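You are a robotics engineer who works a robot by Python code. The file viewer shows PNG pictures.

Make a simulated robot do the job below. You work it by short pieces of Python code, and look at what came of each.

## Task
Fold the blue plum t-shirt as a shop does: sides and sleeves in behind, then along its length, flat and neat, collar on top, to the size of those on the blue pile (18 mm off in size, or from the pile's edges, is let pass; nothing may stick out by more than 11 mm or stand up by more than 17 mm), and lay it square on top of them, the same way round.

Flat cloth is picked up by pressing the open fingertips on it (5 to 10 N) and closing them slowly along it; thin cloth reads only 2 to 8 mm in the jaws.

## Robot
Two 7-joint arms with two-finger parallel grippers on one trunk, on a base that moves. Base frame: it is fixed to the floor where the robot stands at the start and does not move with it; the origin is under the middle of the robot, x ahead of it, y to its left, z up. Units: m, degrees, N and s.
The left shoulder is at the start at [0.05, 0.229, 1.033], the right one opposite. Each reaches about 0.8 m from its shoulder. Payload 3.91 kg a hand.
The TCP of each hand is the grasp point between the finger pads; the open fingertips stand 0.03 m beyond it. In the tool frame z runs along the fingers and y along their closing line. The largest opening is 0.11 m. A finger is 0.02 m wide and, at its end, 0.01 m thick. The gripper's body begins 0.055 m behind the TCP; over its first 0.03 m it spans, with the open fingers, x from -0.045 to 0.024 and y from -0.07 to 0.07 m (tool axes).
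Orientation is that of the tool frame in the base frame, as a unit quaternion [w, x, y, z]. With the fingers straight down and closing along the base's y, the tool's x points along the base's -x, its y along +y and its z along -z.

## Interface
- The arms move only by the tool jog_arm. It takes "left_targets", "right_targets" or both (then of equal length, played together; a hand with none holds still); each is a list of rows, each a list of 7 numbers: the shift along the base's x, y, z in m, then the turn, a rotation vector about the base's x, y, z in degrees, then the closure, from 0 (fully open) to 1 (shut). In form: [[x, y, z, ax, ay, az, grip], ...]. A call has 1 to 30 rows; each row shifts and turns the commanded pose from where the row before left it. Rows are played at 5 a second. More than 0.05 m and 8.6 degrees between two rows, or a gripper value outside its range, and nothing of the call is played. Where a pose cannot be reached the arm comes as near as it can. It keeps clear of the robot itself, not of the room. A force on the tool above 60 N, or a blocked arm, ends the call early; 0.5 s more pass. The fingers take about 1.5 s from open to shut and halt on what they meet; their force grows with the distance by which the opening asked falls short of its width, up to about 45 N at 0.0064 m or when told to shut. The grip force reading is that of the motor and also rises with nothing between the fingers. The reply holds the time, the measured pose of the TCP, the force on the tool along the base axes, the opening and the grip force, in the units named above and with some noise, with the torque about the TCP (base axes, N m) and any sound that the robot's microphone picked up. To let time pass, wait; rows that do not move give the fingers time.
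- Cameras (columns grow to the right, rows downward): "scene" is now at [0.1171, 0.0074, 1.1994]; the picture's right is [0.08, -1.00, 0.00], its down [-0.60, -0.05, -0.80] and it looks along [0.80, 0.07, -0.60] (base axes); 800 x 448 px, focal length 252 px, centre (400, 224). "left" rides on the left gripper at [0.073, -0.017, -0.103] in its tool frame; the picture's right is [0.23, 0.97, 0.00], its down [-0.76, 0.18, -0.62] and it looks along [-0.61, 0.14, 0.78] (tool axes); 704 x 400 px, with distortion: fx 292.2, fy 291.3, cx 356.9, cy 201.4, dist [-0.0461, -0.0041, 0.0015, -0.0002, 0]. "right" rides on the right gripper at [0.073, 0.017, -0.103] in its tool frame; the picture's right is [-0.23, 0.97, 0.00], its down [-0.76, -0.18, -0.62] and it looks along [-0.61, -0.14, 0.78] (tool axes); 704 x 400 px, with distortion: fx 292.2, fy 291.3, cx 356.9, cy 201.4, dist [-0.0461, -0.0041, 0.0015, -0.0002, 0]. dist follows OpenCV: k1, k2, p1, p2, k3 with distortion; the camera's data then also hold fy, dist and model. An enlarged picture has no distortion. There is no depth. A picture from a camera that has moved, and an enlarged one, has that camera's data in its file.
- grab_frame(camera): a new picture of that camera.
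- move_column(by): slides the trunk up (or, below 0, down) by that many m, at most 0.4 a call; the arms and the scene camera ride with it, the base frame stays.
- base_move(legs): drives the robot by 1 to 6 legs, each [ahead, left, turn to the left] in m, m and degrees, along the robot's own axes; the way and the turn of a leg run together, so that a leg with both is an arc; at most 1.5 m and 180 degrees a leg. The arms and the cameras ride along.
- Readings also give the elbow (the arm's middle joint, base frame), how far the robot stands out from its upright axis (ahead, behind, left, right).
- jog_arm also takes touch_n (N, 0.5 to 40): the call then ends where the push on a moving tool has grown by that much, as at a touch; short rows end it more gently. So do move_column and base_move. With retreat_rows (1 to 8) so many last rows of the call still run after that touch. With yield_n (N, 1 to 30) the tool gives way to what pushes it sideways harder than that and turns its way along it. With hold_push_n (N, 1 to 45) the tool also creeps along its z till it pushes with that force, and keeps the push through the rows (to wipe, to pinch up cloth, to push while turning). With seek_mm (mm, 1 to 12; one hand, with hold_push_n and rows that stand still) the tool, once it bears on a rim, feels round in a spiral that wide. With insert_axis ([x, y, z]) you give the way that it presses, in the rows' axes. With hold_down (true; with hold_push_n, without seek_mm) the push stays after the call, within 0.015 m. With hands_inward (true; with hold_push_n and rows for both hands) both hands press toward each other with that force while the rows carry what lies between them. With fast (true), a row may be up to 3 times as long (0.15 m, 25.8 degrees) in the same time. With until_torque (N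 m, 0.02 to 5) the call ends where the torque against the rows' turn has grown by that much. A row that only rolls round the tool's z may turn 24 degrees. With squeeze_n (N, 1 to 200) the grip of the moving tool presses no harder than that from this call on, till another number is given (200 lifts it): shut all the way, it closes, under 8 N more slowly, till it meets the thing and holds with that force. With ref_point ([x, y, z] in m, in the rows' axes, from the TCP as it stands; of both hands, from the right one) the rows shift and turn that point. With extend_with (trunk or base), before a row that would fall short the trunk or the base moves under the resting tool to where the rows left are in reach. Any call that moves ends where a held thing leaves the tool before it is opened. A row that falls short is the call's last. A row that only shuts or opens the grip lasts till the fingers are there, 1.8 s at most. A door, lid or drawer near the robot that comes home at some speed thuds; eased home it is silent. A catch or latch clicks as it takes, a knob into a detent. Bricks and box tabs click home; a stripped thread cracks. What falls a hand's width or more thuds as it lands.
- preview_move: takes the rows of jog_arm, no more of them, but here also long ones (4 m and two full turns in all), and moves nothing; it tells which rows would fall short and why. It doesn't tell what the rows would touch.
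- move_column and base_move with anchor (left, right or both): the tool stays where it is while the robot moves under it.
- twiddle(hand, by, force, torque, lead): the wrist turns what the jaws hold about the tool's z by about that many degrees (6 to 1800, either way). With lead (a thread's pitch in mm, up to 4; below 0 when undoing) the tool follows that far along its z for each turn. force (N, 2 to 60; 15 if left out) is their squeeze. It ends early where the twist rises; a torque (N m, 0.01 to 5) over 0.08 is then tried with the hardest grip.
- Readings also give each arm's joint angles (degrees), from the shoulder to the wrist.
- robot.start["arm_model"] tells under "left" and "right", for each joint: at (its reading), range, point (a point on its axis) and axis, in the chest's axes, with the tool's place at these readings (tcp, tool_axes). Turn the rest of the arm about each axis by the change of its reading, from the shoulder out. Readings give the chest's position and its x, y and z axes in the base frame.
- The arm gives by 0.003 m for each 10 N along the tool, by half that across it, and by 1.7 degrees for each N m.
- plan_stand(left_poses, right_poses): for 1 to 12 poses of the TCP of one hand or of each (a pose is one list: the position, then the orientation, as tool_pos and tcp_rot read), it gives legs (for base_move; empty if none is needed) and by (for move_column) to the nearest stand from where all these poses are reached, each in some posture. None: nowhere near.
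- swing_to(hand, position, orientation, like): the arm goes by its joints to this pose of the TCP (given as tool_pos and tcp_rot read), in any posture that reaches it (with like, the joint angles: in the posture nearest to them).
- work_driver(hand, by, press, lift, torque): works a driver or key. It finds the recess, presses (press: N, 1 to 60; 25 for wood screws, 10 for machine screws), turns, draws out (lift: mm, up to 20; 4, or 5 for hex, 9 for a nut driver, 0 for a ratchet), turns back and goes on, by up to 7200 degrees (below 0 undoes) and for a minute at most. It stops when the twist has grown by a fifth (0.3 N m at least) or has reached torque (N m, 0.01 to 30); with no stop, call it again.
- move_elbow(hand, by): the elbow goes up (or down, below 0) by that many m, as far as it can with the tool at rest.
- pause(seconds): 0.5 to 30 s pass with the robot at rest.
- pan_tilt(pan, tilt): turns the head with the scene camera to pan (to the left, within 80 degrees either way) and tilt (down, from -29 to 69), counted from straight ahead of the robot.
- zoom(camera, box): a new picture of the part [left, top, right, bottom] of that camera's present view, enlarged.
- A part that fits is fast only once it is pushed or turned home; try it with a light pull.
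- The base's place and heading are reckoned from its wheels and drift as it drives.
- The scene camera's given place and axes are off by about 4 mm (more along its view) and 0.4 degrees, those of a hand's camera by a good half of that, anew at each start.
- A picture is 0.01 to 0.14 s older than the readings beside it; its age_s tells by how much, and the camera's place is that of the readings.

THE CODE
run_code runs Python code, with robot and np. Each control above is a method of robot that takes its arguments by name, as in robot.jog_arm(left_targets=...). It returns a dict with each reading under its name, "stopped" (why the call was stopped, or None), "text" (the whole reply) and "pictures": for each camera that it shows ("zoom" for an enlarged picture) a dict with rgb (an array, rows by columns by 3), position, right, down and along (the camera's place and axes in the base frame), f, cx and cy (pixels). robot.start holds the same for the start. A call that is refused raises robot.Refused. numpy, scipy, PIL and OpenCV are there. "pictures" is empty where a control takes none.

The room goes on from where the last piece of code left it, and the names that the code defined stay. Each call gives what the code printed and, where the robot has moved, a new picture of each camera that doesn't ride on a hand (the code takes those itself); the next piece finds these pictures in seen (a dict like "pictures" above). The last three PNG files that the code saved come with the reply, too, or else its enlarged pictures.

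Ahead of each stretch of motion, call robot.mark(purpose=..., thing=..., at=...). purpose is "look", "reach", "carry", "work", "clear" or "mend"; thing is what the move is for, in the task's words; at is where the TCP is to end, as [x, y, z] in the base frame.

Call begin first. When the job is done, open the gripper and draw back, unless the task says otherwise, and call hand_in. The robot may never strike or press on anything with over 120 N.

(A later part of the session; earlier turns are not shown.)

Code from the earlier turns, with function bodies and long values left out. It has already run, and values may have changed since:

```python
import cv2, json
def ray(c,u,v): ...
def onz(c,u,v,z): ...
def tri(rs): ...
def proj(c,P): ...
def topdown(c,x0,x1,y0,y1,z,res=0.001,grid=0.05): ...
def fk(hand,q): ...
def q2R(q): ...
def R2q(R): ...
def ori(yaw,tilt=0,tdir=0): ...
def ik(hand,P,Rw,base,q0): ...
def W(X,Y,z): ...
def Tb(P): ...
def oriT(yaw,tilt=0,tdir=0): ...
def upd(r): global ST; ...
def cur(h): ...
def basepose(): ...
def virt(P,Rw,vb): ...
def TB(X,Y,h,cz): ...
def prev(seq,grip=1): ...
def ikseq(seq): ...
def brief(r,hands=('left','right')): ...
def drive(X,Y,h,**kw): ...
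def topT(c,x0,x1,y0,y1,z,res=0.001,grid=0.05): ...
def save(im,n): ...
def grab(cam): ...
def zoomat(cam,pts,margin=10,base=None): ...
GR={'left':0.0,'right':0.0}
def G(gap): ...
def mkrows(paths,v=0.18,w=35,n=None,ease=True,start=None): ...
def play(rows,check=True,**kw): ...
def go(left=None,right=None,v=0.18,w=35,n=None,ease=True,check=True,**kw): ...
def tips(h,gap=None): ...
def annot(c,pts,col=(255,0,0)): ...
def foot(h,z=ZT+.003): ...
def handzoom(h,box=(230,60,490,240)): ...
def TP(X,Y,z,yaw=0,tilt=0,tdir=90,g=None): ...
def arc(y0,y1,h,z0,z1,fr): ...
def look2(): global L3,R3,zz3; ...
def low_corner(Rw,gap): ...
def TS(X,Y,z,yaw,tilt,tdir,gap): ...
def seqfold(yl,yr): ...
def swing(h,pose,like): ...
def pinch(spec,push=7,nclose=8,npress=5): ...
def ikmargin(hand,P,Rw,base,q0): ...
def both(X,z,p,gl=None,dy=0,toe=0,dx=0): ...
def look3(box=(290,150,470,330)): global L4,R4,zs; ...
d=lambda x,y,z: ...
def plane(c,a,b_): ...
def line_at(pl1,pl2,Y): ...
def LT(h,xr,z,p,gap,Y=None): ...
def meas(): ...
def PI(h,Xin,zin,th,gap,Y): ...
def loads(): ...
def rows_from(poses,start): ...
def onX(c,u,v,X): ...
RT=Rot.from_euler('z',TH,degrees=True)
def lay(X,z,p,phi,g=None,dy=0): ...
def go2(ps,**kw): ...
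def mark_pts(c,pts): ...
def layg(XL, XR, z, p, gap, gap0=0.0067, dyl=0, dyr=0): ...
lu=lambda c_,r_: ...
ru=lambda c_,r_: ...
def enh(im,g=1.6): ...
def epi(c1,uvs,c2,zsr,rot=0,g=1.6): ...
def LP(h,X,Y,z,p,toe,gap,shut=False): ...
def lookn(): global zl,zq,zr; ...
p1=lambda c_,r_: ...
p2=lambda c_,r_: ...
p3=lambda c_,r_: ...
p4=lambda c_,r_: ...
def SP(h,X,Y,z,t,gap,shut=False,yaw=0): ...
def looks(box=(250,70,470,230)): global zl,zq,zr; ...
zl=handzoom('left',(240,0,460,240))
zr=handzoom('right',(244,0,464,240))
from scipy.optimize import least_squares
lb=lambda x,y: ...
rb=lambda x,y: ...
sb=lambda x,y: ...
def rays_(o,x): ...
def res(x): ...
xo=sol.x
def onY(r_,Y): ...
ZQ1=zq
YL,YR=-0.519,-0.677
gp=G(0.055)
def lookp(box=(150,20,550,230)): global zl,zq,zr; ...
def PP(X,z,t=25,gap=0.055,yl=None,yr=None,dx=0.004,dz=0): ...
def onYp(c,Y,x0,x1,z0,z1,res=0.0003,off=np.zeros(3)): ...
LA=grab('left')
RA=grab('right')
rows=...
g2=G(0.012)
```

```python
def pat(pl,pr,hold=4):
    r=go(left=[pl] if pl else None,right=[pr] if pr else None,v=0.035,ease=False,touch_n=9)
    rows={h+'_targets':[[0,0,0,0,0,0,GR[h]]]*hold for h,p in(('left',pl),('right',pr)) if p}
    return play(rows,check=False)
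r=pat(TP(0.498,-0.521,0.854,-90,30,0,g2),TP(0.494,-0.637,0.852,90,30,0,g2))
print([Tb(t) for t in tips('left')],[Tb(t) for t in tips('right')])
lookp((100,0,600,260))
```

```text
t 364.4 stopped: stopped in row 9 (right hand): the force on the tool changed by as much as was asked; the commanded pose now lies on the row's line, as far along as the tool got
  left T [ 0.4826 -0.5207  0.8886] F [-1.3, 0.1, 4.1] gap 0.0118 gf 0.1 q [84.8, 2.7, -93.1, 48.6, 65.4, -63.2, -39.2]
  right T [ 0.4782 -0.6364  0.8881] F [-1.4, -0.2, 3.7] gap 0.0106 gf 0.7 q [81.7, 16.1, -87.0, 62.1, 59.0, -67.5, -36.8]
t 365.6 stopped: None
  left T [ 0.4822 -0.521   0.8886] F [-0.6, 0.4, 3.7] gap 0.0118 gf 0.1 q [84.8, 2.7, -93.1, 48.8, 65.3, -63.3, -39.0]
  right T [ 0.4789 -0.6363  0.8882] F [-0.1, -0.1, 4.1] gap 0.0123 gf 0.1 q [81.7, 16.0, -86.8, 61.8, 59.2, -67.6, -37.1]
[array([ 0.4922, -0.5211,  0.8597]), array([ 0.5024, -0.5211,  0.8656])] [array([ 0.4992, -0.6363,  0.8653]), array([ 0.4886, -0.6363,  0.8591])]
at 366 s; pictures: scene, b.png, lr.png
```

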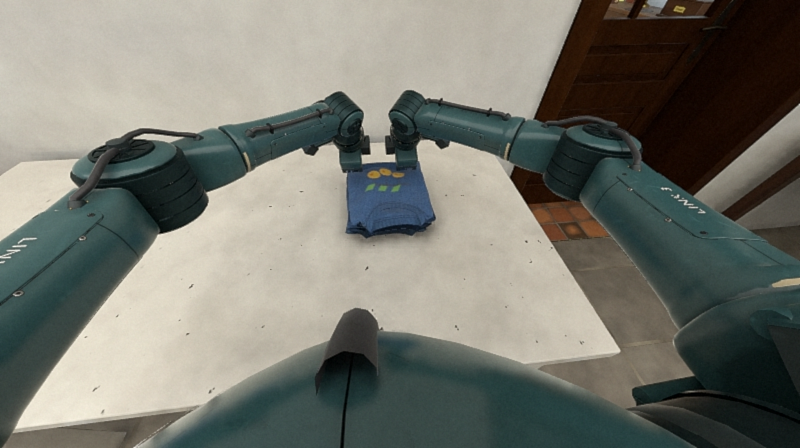

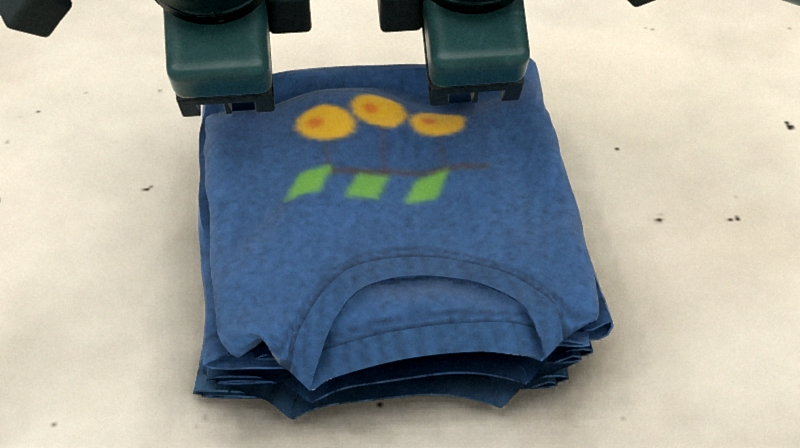

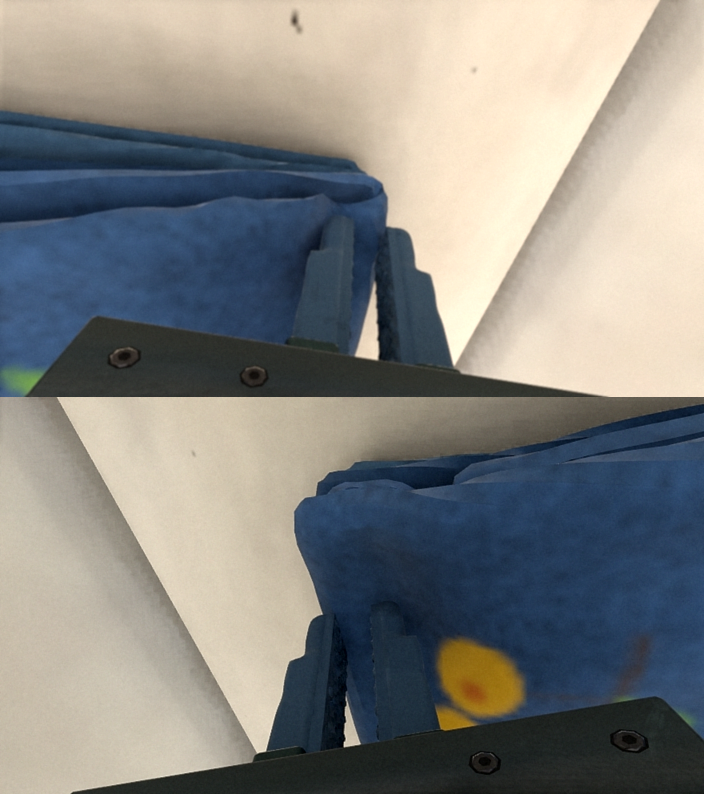

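```python
robot.mark(purpose='clear',thing='folded blue plum t-shirt on the blue pile',at=[float(x) for x in W(0.39,-0.60,0.96)])
g8=G(0.09)
r=go(left=[TP(0.492,-0.521,0.905,-90,30,0,g2),TP(0.44,-0.50,0.935,-90,22,-45,G(0.05)),TP(0.39,-0.475,0.93,-90,30,-90,g8)],right=[TP(0.489,-0.637,0.905,90,30,0,g2),TP(0.44,-0.68,0.935,90,22,45,G(0.05)),TP(0.385,-0.72,0.93,90,30,90,g8)],v=0.10,w=35)
lookp((130,0,570,248))
save(np.vstack([onYp(zl,-0.508,0.26,0.55,0.79,0.91),onYp(zr,-0.688,0.26,0.55,0.79,0.91)]),'side.png')
```

```text
t 368.5 stopped: None
  left T [ 0.3906 -0.4593  0.9543] F [0.8, 0.1, -0.6] gap 0.0901 gf 0.1 q [81.8, 24.3, -72.8, 63.1, 101.4, -81.5, -55.4]
  right T [ 0.3848 -0.7351  0.9534] F [0.0, -0.4, -0.1] gap 0.0901 gf 0.1 q [77.5, 39.1, -67.0, 70.7, 101.4, -85.2, -58.3]
at 368 s; pictures: scene, b.png, lr.png, side.png
```

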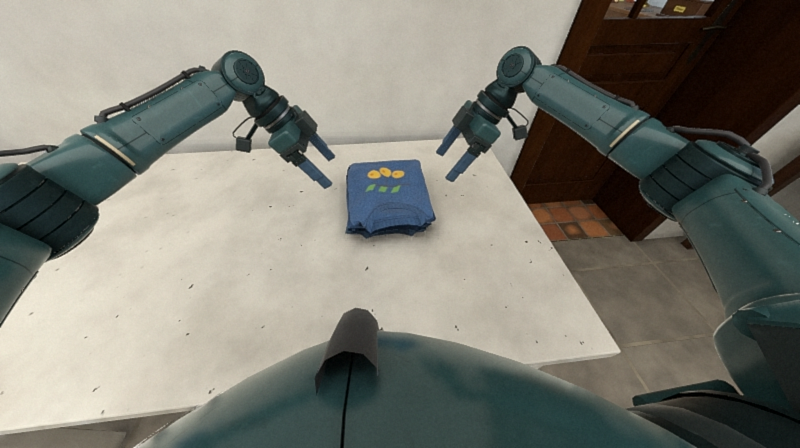

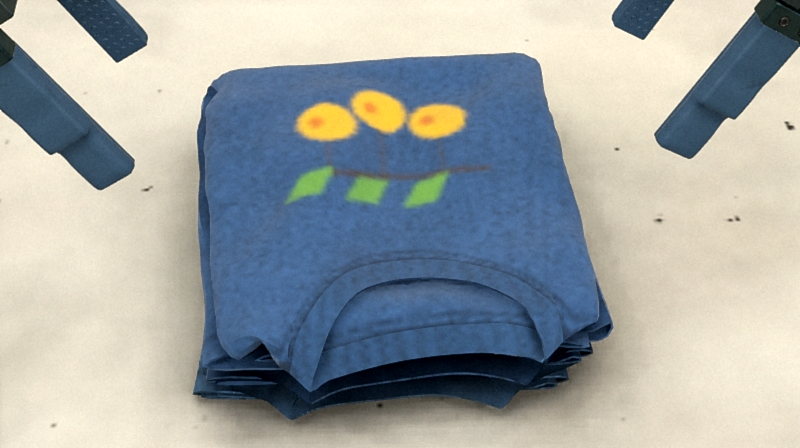

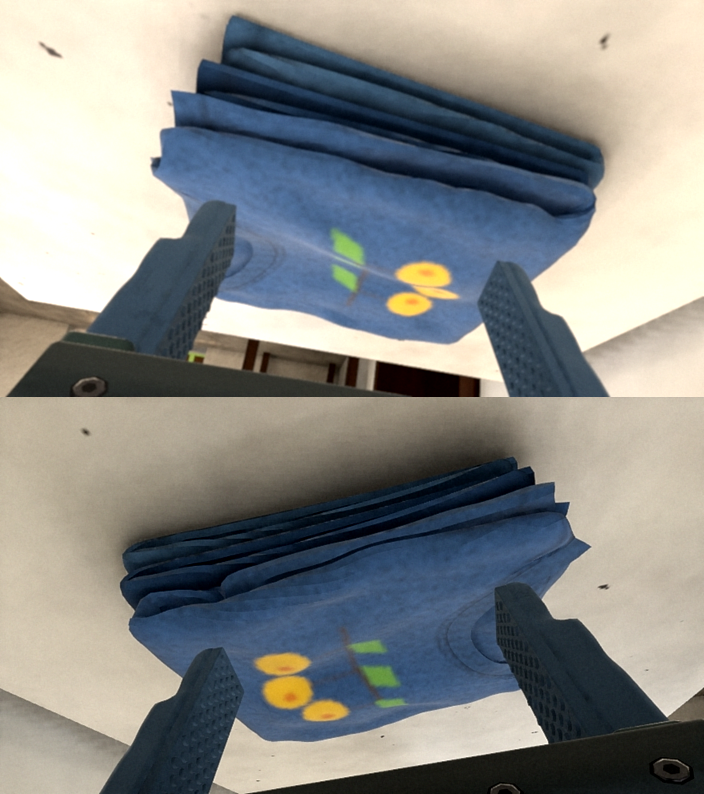

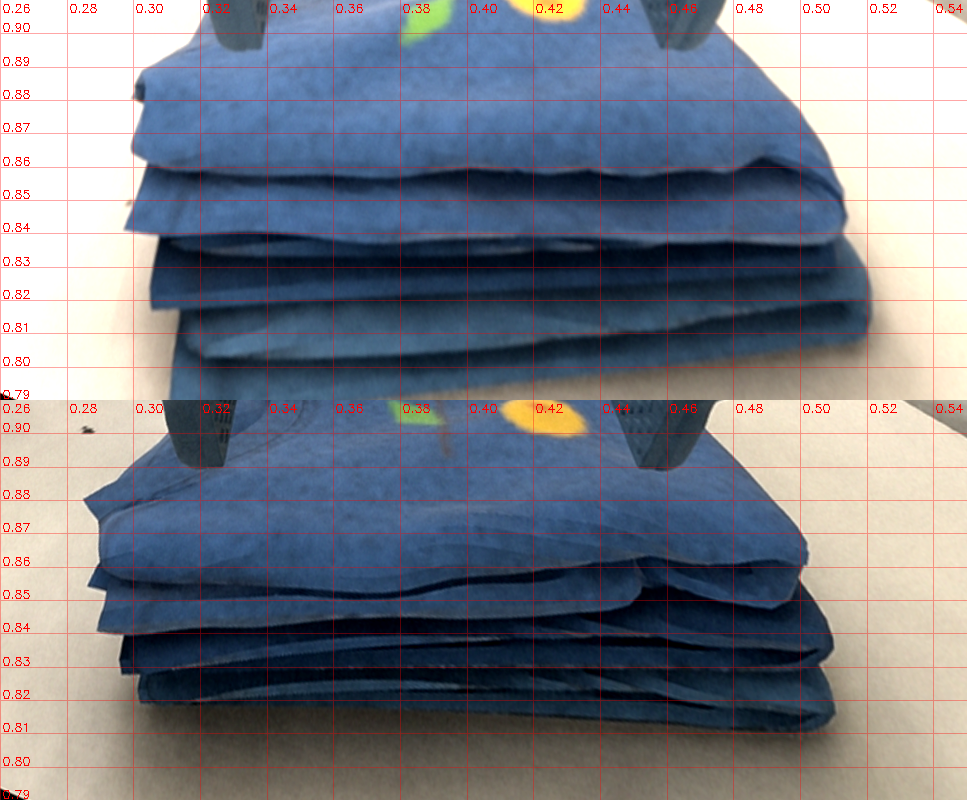

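```python
def avgz(cam,box,n=4):
    ps=[robot.zoom(camera=cam,box=list(box))['pictures']['zoom'] for _ in range(n)]
    c=dict(ps[0]);c['rgb']=np.mean([p['rgb'].astype(np.float32) for p in ps],0).astype(np.uint8);return c
CL=avgz('left',(200,0,530,230));CR=avgz('right',(180,10,520,230));CS=avgz('scene',(335,152,445,243))
save(enh(np.vstack([CL['rgb'],CR['rgb']]),1.4),'lr.png');save(enh(CS['rgb'],1.4),'b.png')
save(np.hstack([topT(c_,0.25,0.54,-0.72,-0.47,0.868,0.0005,0.02) for c_ in(CL,CR,CS)]),'top.png')
```

```text
at 368 s; pictures: lr.png, b.png, top.png
```

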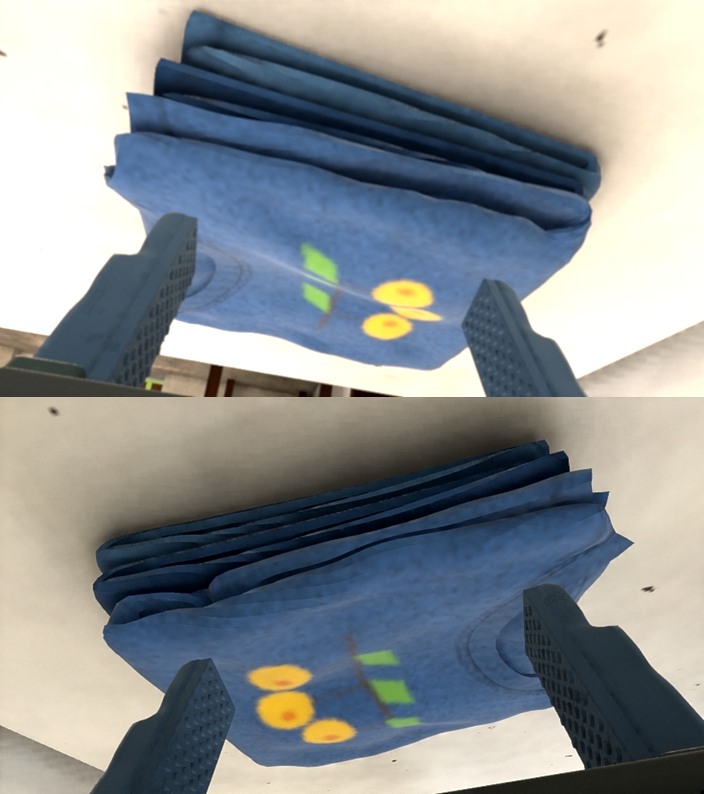

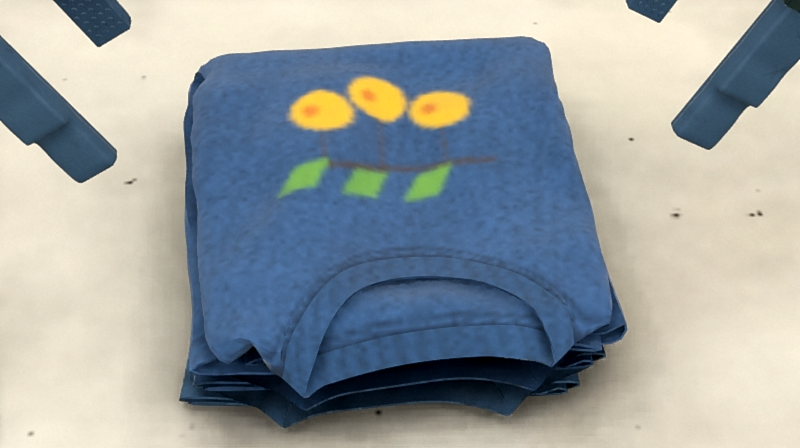

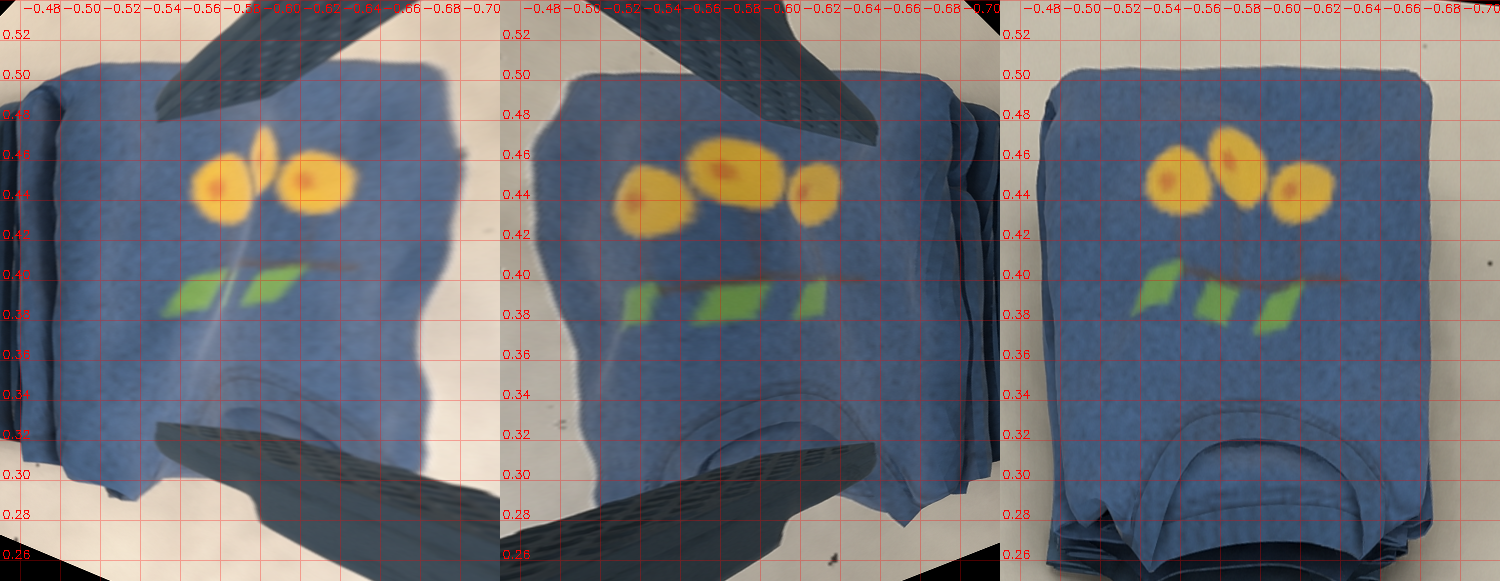

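```python
lb=lambda x,y:ray(CL,x,y);rb=lambda x,y:ray(CR,x,y-397);sb=lambda x,y:ray(CS,x,y)
obs={'L plum':((408,290),(331,738),(310,111)),'R plum':((386,322),(281,684),(429,108)),'M plum':(None,(288,716),(368,96)),'L leaf tip':((303,243),None,(278,196)),'R leaf tip':((303,283),(398,665),(403,202)),'R neck':(None,(633,541),(551,366)),'bot L corner':((192,10),None,(180,402)),'R hem corner':(None,(591,469),(627,338))}
known={'bot L corner':W(0.3133,-0.4808,0.8046)}
def res(x):
    out=[]
    for k,o in obs.items():
        rs=rays_(o,x);p,e=tri(rs)
        if k in known:p=known[k]
        for a,b in rs: out+=list(np.cross(p-a,b))
    a,b=lb(125,107);out+=list(np.cross(W(0.2714,-0.547,0.801)-(a+x[:3]),b))
    return np.r_[out,(x-xo)*0.15]
x2=least_squares(res,xo).x;print(RT.inv().apply(x2[:3]),RT.inv().apply(x2[3:]))
for k,o in obs.items():
    p,e=tri(rays_(o,x2));print(k,Tb(p),np.round(e,4))
def offc(c,o): c=dict(c);c['position']=np.array(c['position'])+o;return c
cams=[offc(CL,x2[:3]),offc(CR,x2[3:]),CS]
res_=0.0007;x0,x1,y0,y1=0.26,0.53,-0.71,-0.48
Zs=np.arange(0.845,0.895,0.001);sc_=[]
def feat(c,z):
    g=topT(c,x0,x1,y0,y1,z,res_,0).astype(np.float32);g=np.log(g+8)
    f=cv2.GaussianBlur(g,(0,0),1.6)-cv2.GaussianBlur(g,(0,0),6);return f
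def ncc(a,b,s=13):
    B=lambda v:cv2.GaussianBlur(v.sum(2),(0,0),s);return B(a*b)/np.sqrt(B(a*a)*B(b*b)+1e-12)
SL,SR=[],[]
for z in Zs:
    f=[feat(c,z) for c in cams];SL.append(ncc(f[0],f[2]));SR.append(ncc(f[1],f[2]))
SL,SR=np.array(SL),np.array(SR)
Ys=np.arange(y1,y0,-res_);Xs=np.arange(x1,x0,-res_)
for nm,S_ in(('L+scene',SL),('R+scene',SR)):
    print(nm);print('      '+' '.join('%7.3f'%y for y in np.arange(-0.51,-0.69,-0.02)))
    for X in np.arange(0.49,0.29,-0.02):
        i=np.argmin(abs(Xs-X));print('%.2f '%X+' '.join(('%4d/%02d'%(round(Zs[S_[:,i,j].argmax()]*1000),int(100*S_[:,i,j].max())) if S_[:,i,j].max()>0.3 else '      .') for j in[np.argmin(abs(Ys-y)) for y in np.arange(-0.51,-0.69,-0.02)]))
```

```text
[-0.0037  0.0124  0.0016] [ 0.0023  0.0033 -0.0011]
L plum [ 0.4383 -0.553   0.8759] [0.0011 0.0011 0.0006]
R plum [ 0.4465 -0.6158  0.8663] [0.0015 0.0012 0.0006]
M plum [ 0.4553 -0.5842  0.8703] [0.0002 0.0002]
L leaf tip [ 0.3785 -0.5359  0.8716] [0.0004 0.0004]
R leaf tip [ 0.3842 -0.5967  0.8586] [0.0009 0.0002 0.0008]
R neck [ 0.2714 -0.6527  0.8545] [0.0007 0.0007]
bot L corner [ 0.313  -0.4812  0.8033] [0.0003 0.0003]
R hem corner [ 0.2937 -0.6911  0.8458] [0.0008 0.0008]
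L+scene
       -0.510  -0.530  -0.550  -0.570  -0.590  -0.610  -0.630  -0.650  -0.670
0.49  863/41  867/63       .       .       .       .       .  866/69  868/79
0.47  863/50       .  876/50  874/59       .  866/73  865/78  868/49  869/49
0.45  863/59  876/80  876/92  875/69  886/77  865/83  868/79  869/84  871/66
0.43  862/57  876/88  876/95  875/71  877/45  865/82  868/88  869/77  869/64
0.41  862/54  874/58  876/80  875/48  861/31  861/65  863/60  865/57  868/63
0.39  860/67  873/73  874/73  874/32  859/45  859/74  862/60  864/57  863/36
0.37  859/75  872/57  873/66       .  858/30  858/78  861/40  863/65  861/50
0.35  858/72  871/42       .       .  859/46  858/68  861/60  863/52  861/41
0.33  857/75  870/32       .       .  870/37  859/63  860/66  865/61  863/62
0.31  856/40       .       .       .  871/40  873/50  872/60  865/32       .
R+scene
       -0.510  -0.530  -0.550  -0.570  -0.590  -0.610  -0.630  -0.650  -0.670
0.49  865/59  870/84  870/78  872/35       .       .  866/37  868/47  867/44
0.47       .  859/35  858/69  874/64  870/51  865/67  866/66       .  886/42
0.45  869/55  875/65  875/73  874/56  887/60  864/82  867/82  867/79  859/30
0.43  868/41  875/57  876/72  873/59  865/46  864/73  867/81  867/80  857/34
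0.41       .       .  877/67  877/54  862/46  861/60  864/52  865/59  856/41
0.39       .  871/44  873/68  868/54  859/60  859/82  860/51  864/39  854/37
0.37       .       .  873/43  869/48  858/46  858/74       .  862/63  862/36
0.35  861/58       .  860/30  864/40  859/50  858/50  861/30  862/45  853/41
0.33  861/51       .  864/41  864/55  860/60  860/44       .       .  854/36
0.31  859/47       .       .  880/51  880/41       .       .       .  856/39
at 368 s; pictures: none, as the robot has not moved
```

```python
g6=G(0.055)
b0=basepose();pr0=(cur('right')[0],cur('right')[1])
seq=[(b0,TP(0.428,-0.563,0.90,-90,15,-90),pr0),(b0,TP(0.428,-0.563,0.85,-90,15,-90),pr0)]
ikseq(seq);pv=prev(seq)['text'];print(pv[:400])
if 'fall short' not in pv:
    robot.mark(purpose='work',thing='raised strip of the blue plum t-shirt',at=[float(x) for x in W(0.428,-0.556,0.882)])
    r=go(left=[TP(0.415,-0.535,0.918,-90,20,-90,G(0.065)),TP(0.428,-0.563,0.89,-90,15,-90,g6)],v=0.09,w=30)
    r=pat(TP(0.428,-0.563,0.847,-90,15,-90,g6),None,hold=6)
    print([Tb(t) for t in tips('left')])
    lookp((130,0,570,248))
```

```text
[ 88  -7 -81  25  94 -85 -61] e0/0 | [ 78  39 -67  70 101 -85 -59] e0/0 |
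 [ 83  -8 -82  22  93 -80 -64] e0/0 | [ 78  39 -67  70 101 -85 -59] e0/0 |
every row is in reach
t 370.5 stopped: None
  left T [ 0.4277 -0.5557  0.918 ] F [0.3, 0.3, -0.3] gap 0.0563 gf 0.1 q [86.3, -6.0, -79.6, 26.3, 91.8, -84.0, -60.6]
  right T [ 0.3848 -0.7351  0.9534] F [0.1, -0.4, -0.4] gap 0.0901 gf 0.0 q [77.6, 39.1, -67.0, 70.7, 101.4, -85.1, -58.3]
t 372.9 stopped: stopped in row 7 (left hand): the force on the tool changed by as much as was asked; the commanded pose now lies on the row's line, as far along as the tool got
  left T [ 0.4278 -0.5554  0.8863] F [0.4, 0.6, 3.2] gap 0.0532 gf 0.1 q [83.2, -6.7, -79.2, 24.8, 90.0, -81.3, -61.6]
  right T [ 0.3845 -0.7351  0.9535] F [0.2, -0.2, 0.0] gap 0.0901 gf 0.0 q [77.6, 39.1, -67.0, 70.7, 101.4, -85.2, -58.3]
t 374.2 stopped: None
  left T [ 0.4279 -0.5554  0.8863] F [0.4, 0.6, 3.2] gap 0.0532 gf 0.1 q [83.2, -6.7, -79.2, 24.9, 90.0, -81.2, -61.6]
  right T [ 0.3845 -0.7351  0.9536] F [0.1, -0.3, 0.1] gap 0.0901 gf 0.0 q [77.6, 39.1, -67.0, 70.7, 101.4, -85.1, -58.3]
[array([ 0.4014, -0.5635,  0.8573]), array([ 0.4546, -0.5631,  0.8574])]
at 375 s; pictures: scene, b.png, lr.png
```

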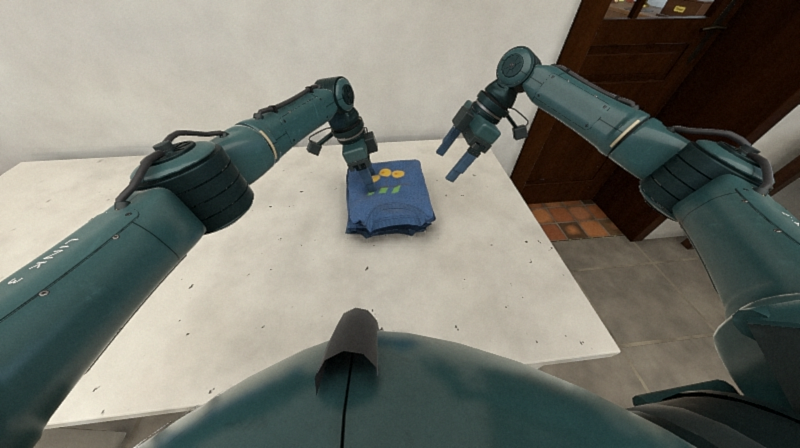

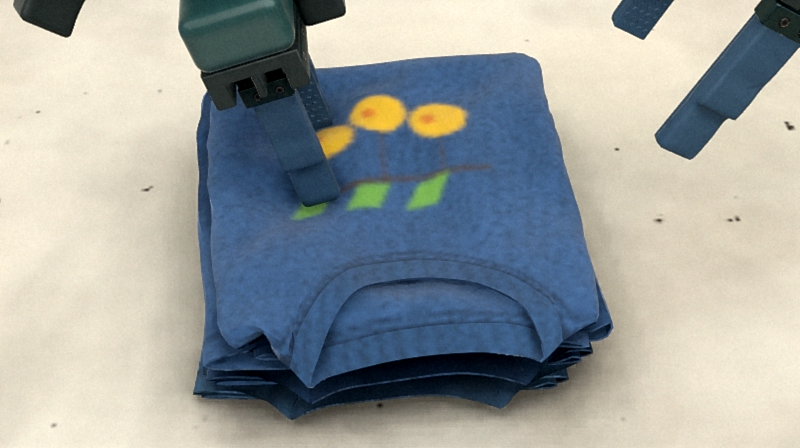

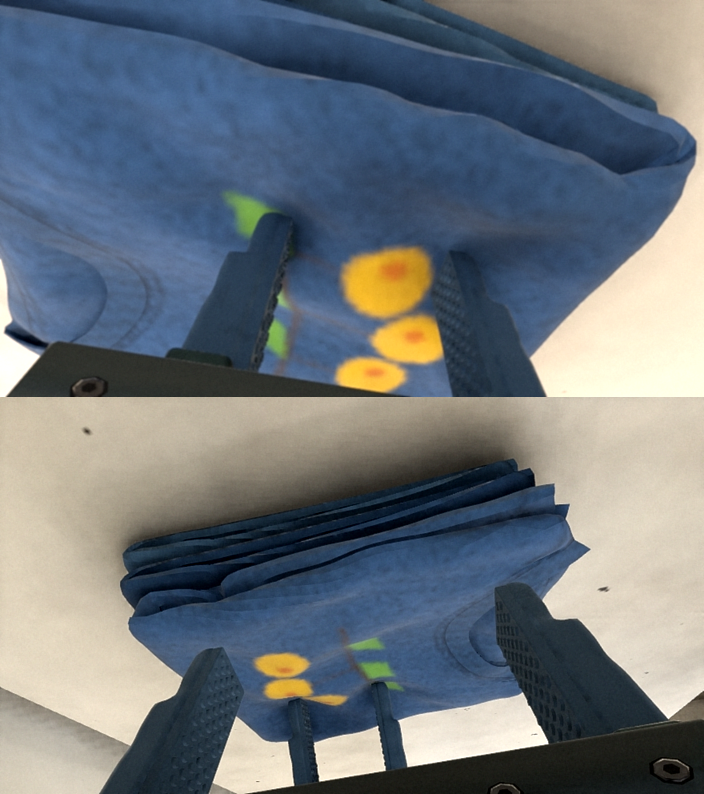

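```python
robot.mark(purpose='clear',thing='folded blue plum t-shirt on the blue pile',at=[float(x) for x in W(0.39,-0.46,0.955)])
r=go(left=[TP(0.427,-0.562,0.895,-90,15,-90,g6),TP(0.41,-0.525,0.925,-90,22,-90,G(0.075)),TP(0.39,-0.475,0.93,-90,30,-90,g8)],v=0.09,w=30)
def hmap():
    global CL,CR,CS,cams
    CL=avgz('left',(200,0,530,230));CR=avgz('right',(180,10,520,230));CS=avgz('scene',(335,152,445,243))
    save(enh(np.vstack([CL['rgb'],CR['rgb']]),1.4),'lr.png');save(enh(CS['rgb'],1.4),'b.png')
    cams=[offc(CL,x2[:3]),offc(CR,x2[3:]),CS]
    SL,SR=[],[];Zs=np.arange(0.848,0.884,0.001)
    for z in Zs:
        f=[feat(c,z) for c in cams];SL.append(ncc(f[0],f[2]));SR.append(ncc(f[1],f[2]))
    for nm,S_ in(('L+scene',np.array(SL)),('R+scene',np.array(SR))):
        print(nm);print('      '+' '.join('%7.3f'%y for y in np.arange(-0.51,-0.69,-0.02)))
        for X in np.arange(0.49,0.29,-0.02):
            i=np.argmin(abs(Xs-X));print('%.2f '%X+' '.join(('%4d/%02d'%(round(Zs[S_[:,i,j].argmax()]*1000),int(100*S_[:,i,j].max())) if S_[:,i,j].max()>0.4 else '      .') for j in[np.argmin(abs(Ys-y)) for y in np.arange(-0.51,-0.69,-0.02)]))
hmap()
```

```text
t 377.9 stopped: None
  left T [ 0.39   -0.4595  0.9539] F [0.6, 0.1, -0.7] gap 0.0888 gf 0.1 q [79.9, 23.7, -69.3, 63.0, 98.7, -83.2, -55.0]
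  right T [ 0.3848 -0.7352  0.9533] F [0.2, -0.3, 0.1] gap 0.0901 gf 0.0 q [77.5, 39.1, -67.0, 70.7, 101.4, -85.1, -58.3]
L+scene
       -0.510  -0.530  -0.550  -0.570  -0.590  -0.610  -0.630  -0.650  -0.670
0.49       .  868/60       .       .       .       .  848/41  866/65  868/72
0.47  863/44       .  871/51  871/69  870/48  866/84  866/76  869/41  870/47
0.45  863/59  870/65  871/84  872/80  884/56  865/79  869/79  870/79  872/67
0.43  862/53  872/76  872/85  872/70       .  865/77  868/84  869/82  870/65
0.41  861/53  871/62  872/78  873/51       .  861/54  863/55  866/55  869/65
0.39  860/68  870/85  871/79       .       .  858/64  862/55  865/58       .
0.37  859/75  870/73  870/69       .       .  857/75       .  864/56  862/51
0.35  858/72  871/48       .       .       .  858/65  861/55  864/49  862/43
0.33  857/70       .       .       .       .  859/63  860/63  866/58  864/61
0.31  857/40       .       .       .       .  872/40  871/53       .       .
R+scene
       -0.510  -0.530  -0.550  -0.570  -0.590  -0.610  -0.630  -0.650  -0.670
0.49  867/65  869/85  868/72       .       .       .       .  868/47  868/45
0.47       .  868/46  871/51  871/79  867/59  864/75  866/65       .       .
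0.45  869/52  870/55  854/72  871/78  864/41  864/80  867/81  867/79       .
0.43  869/47  872/44  873/54  871/71  864/53  864/75  867/82  867/82       .
0.41       .       .  874/71  873/62  860/56  860/52  864/49  865/62  856/42
0.39       .  869/77  870/82  867/58  858/65  858/74  860/50  864/46       .
0.37  863/42  869/49  870/69  863/48  857/47  857/70       .  862/64       .
0.35  863/66       .       .  863/50  858/55  858/43       .  863/52  853/41
0.33  863/54       .  868/55  862/62  859/66       .       .       .       .
0.31  861/51       .       .  880/47       .       .       .       .       .
at 378 s; pictures: scene, lr.png, b.png
```

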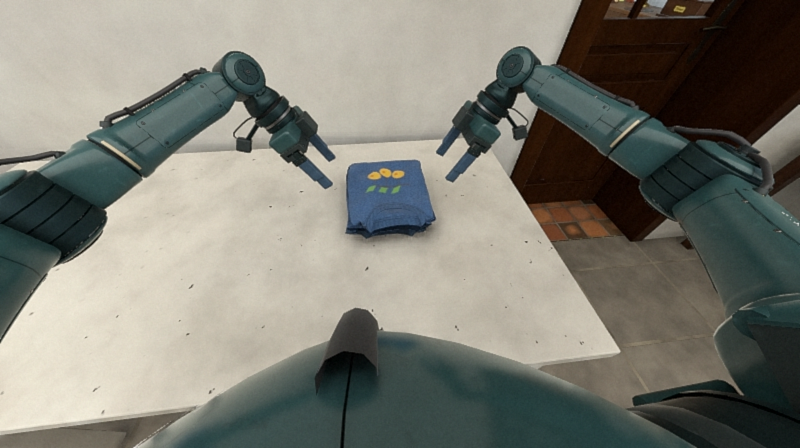

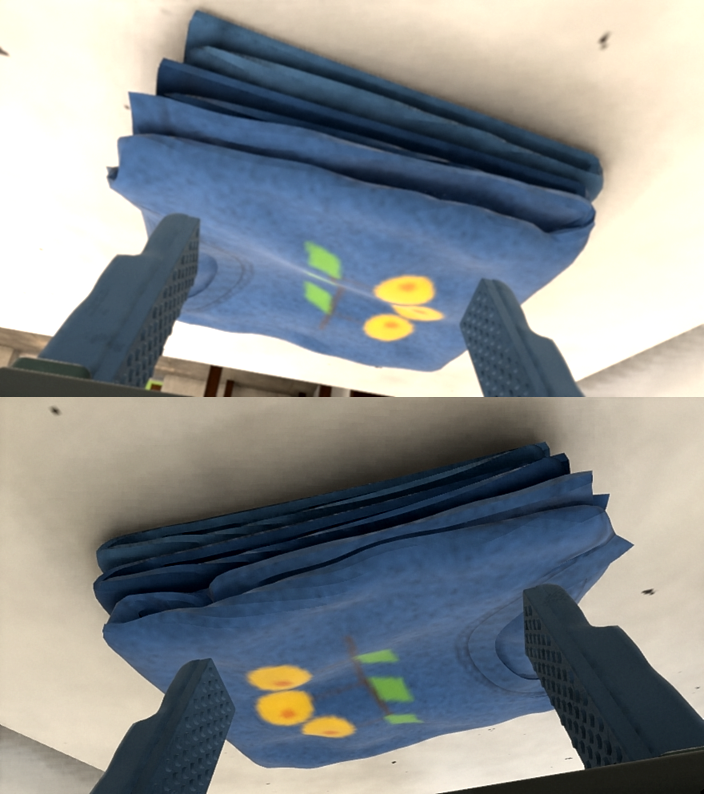

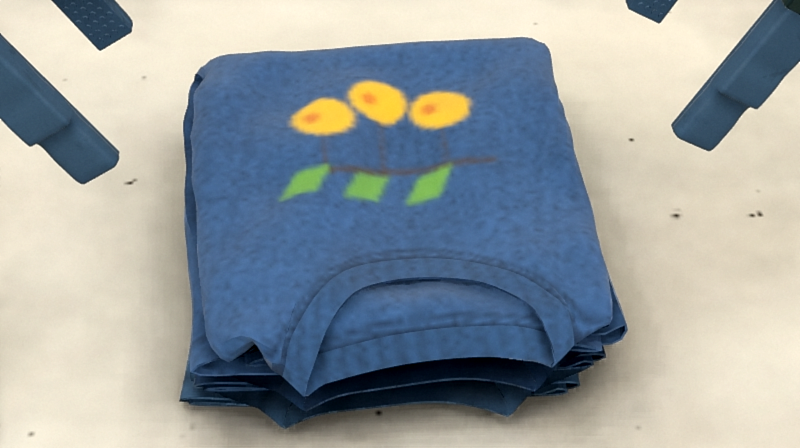

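```python
ZA=avgz('scene',(338,155,380,245),3);ZB=avgz('scene',(405,152,447,242),3)
print(ZA['rgb'].shape)
A=np.hstack([topT(ZA,0.26,0.53,-0.56,-0.47,0.857,0.0003,0.01),topT(ZA,0.26,0.53,-0.56,-0.47,0.844,0.0003,0.01),topT(ZB,0.26,0.53,-0.72,-0.63,0.857,0.0003,0.01),topT(ZB,0.26,0.53,-0.72,-0.63,0.844,0.0003,0.01)])
save(enh(A,1.6),'top.png')
z1=avgz('scene',(340,210,385,242),3);z2=avgz('scene',(400,205,445,237),3)
save(enh(np.vstack([z1['rgb'],z2['rgb']]),1.7),'b.png')
```

```text
(448, 800, 3)
at 378 s; pictures: top.png, b.png
```

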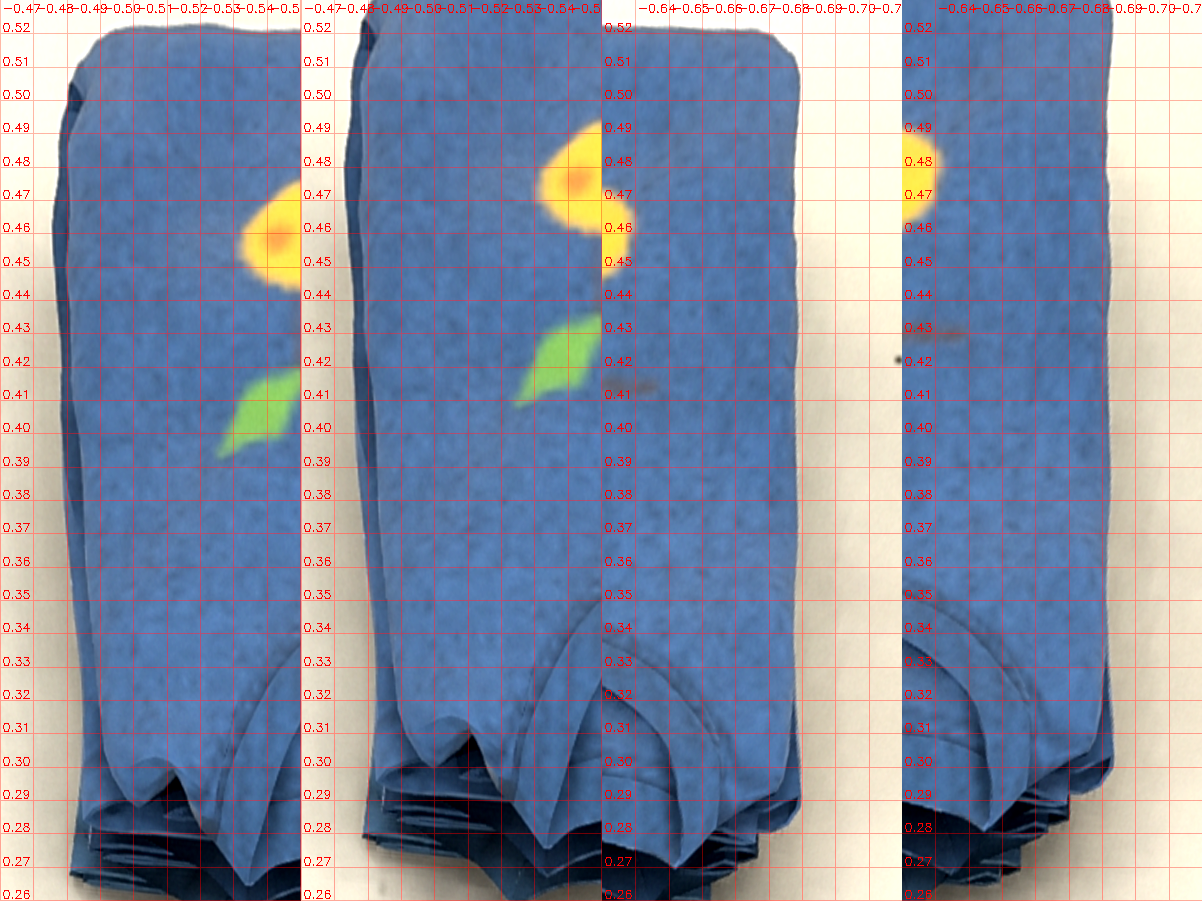

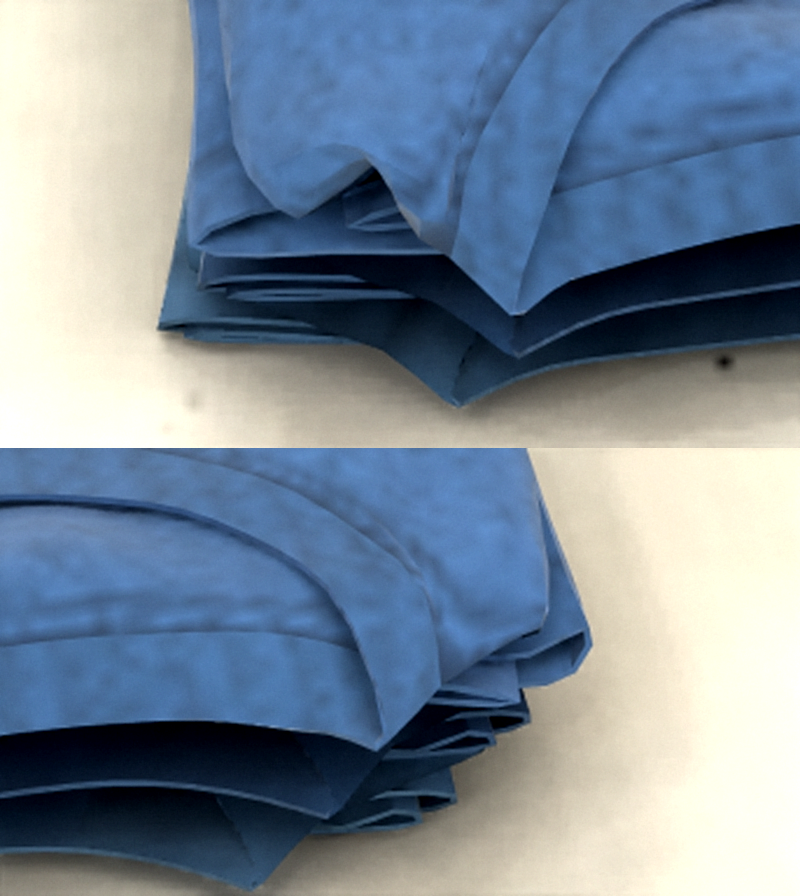

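```python
robot.mark(purpose='clear',thing='folded blue plum t-shirt on the blue pile',at=[float(x) for x in W(0.26,-0.60,1.03)])
r=go(left=[TP(0.27,-0.40,1.0,-90,20,-90,0.0)],right=[TP(0.27,-0.77,1.0,90,20,90,0.0)],v=0.12,w=30)
zq=robot.zoom(camera='scene',box=[325,145,455,250])['pictures']['zoom'];save(enh(zq['rgb'],1.3),'b.png')
L4=grab('left');R4=grab('right');save(enh(np.vstack([L4['rgb'],R4['rgb']]),1.3),'lr.png')
```

```text
t 380.1 stopped: None
  left T [ 0.2697 -0.3895  1.0279] F [0.5, 0.4, -0.6] gap 0.1098 gf 0.1 q [85.8, 45.0, -67.4, 98.6, 102.1, -93.8, -36.3]
  right T [ 0.2696 -0.7807  1.029 ] F [0.4, -0.2, 0.0] gap 0.1098 gf 0.1 q [82.9, 56.7, -63.3, 101.4, 103.9, -96.1, -40.9]
at 380 s; pictures: scene, b.png, lr.png
```

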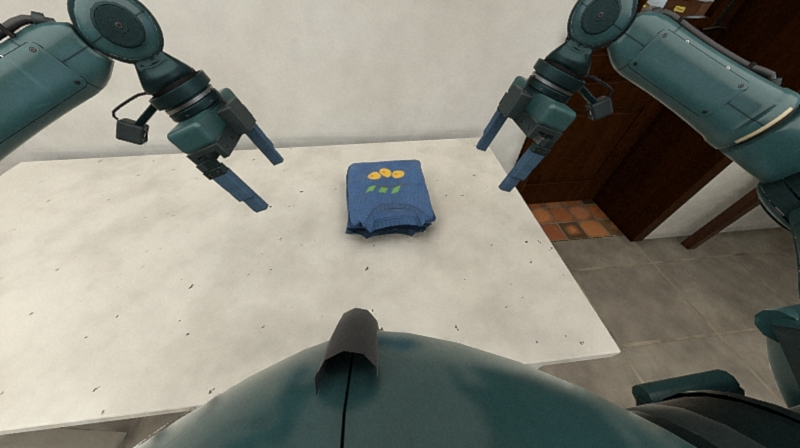

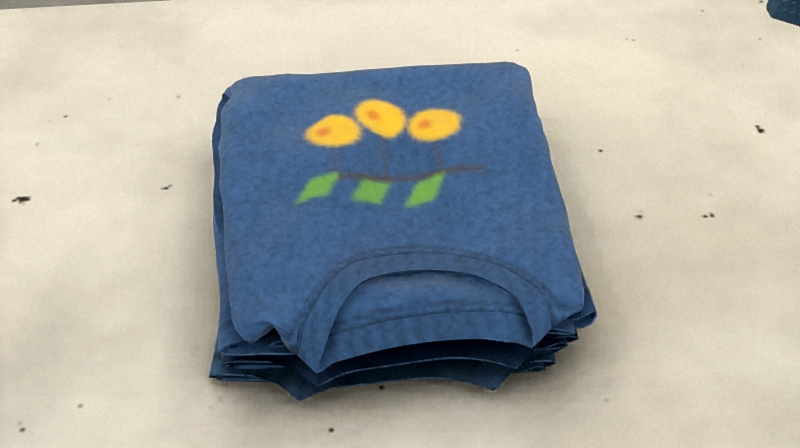

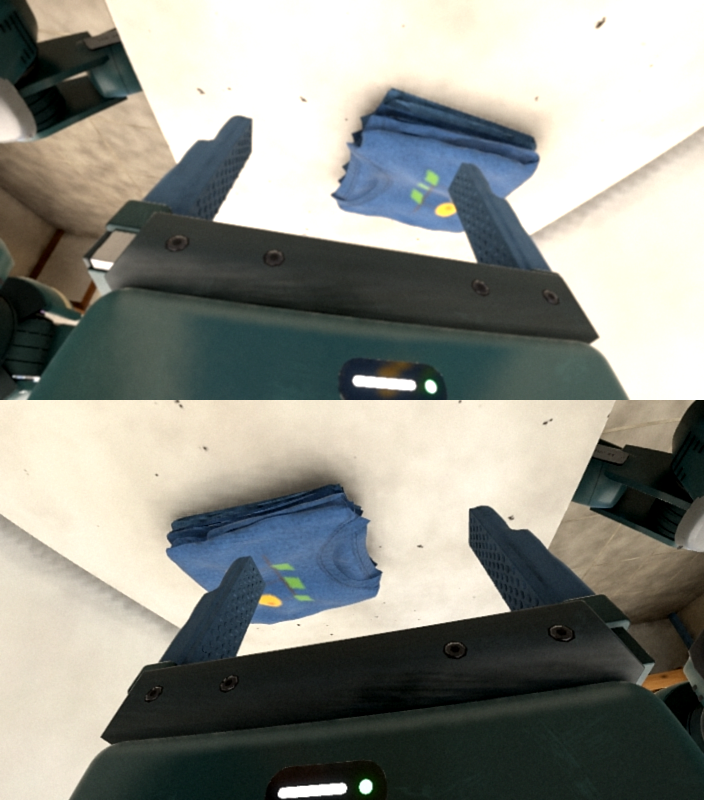

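Request:
hand_in()

```text
Handed in.
```

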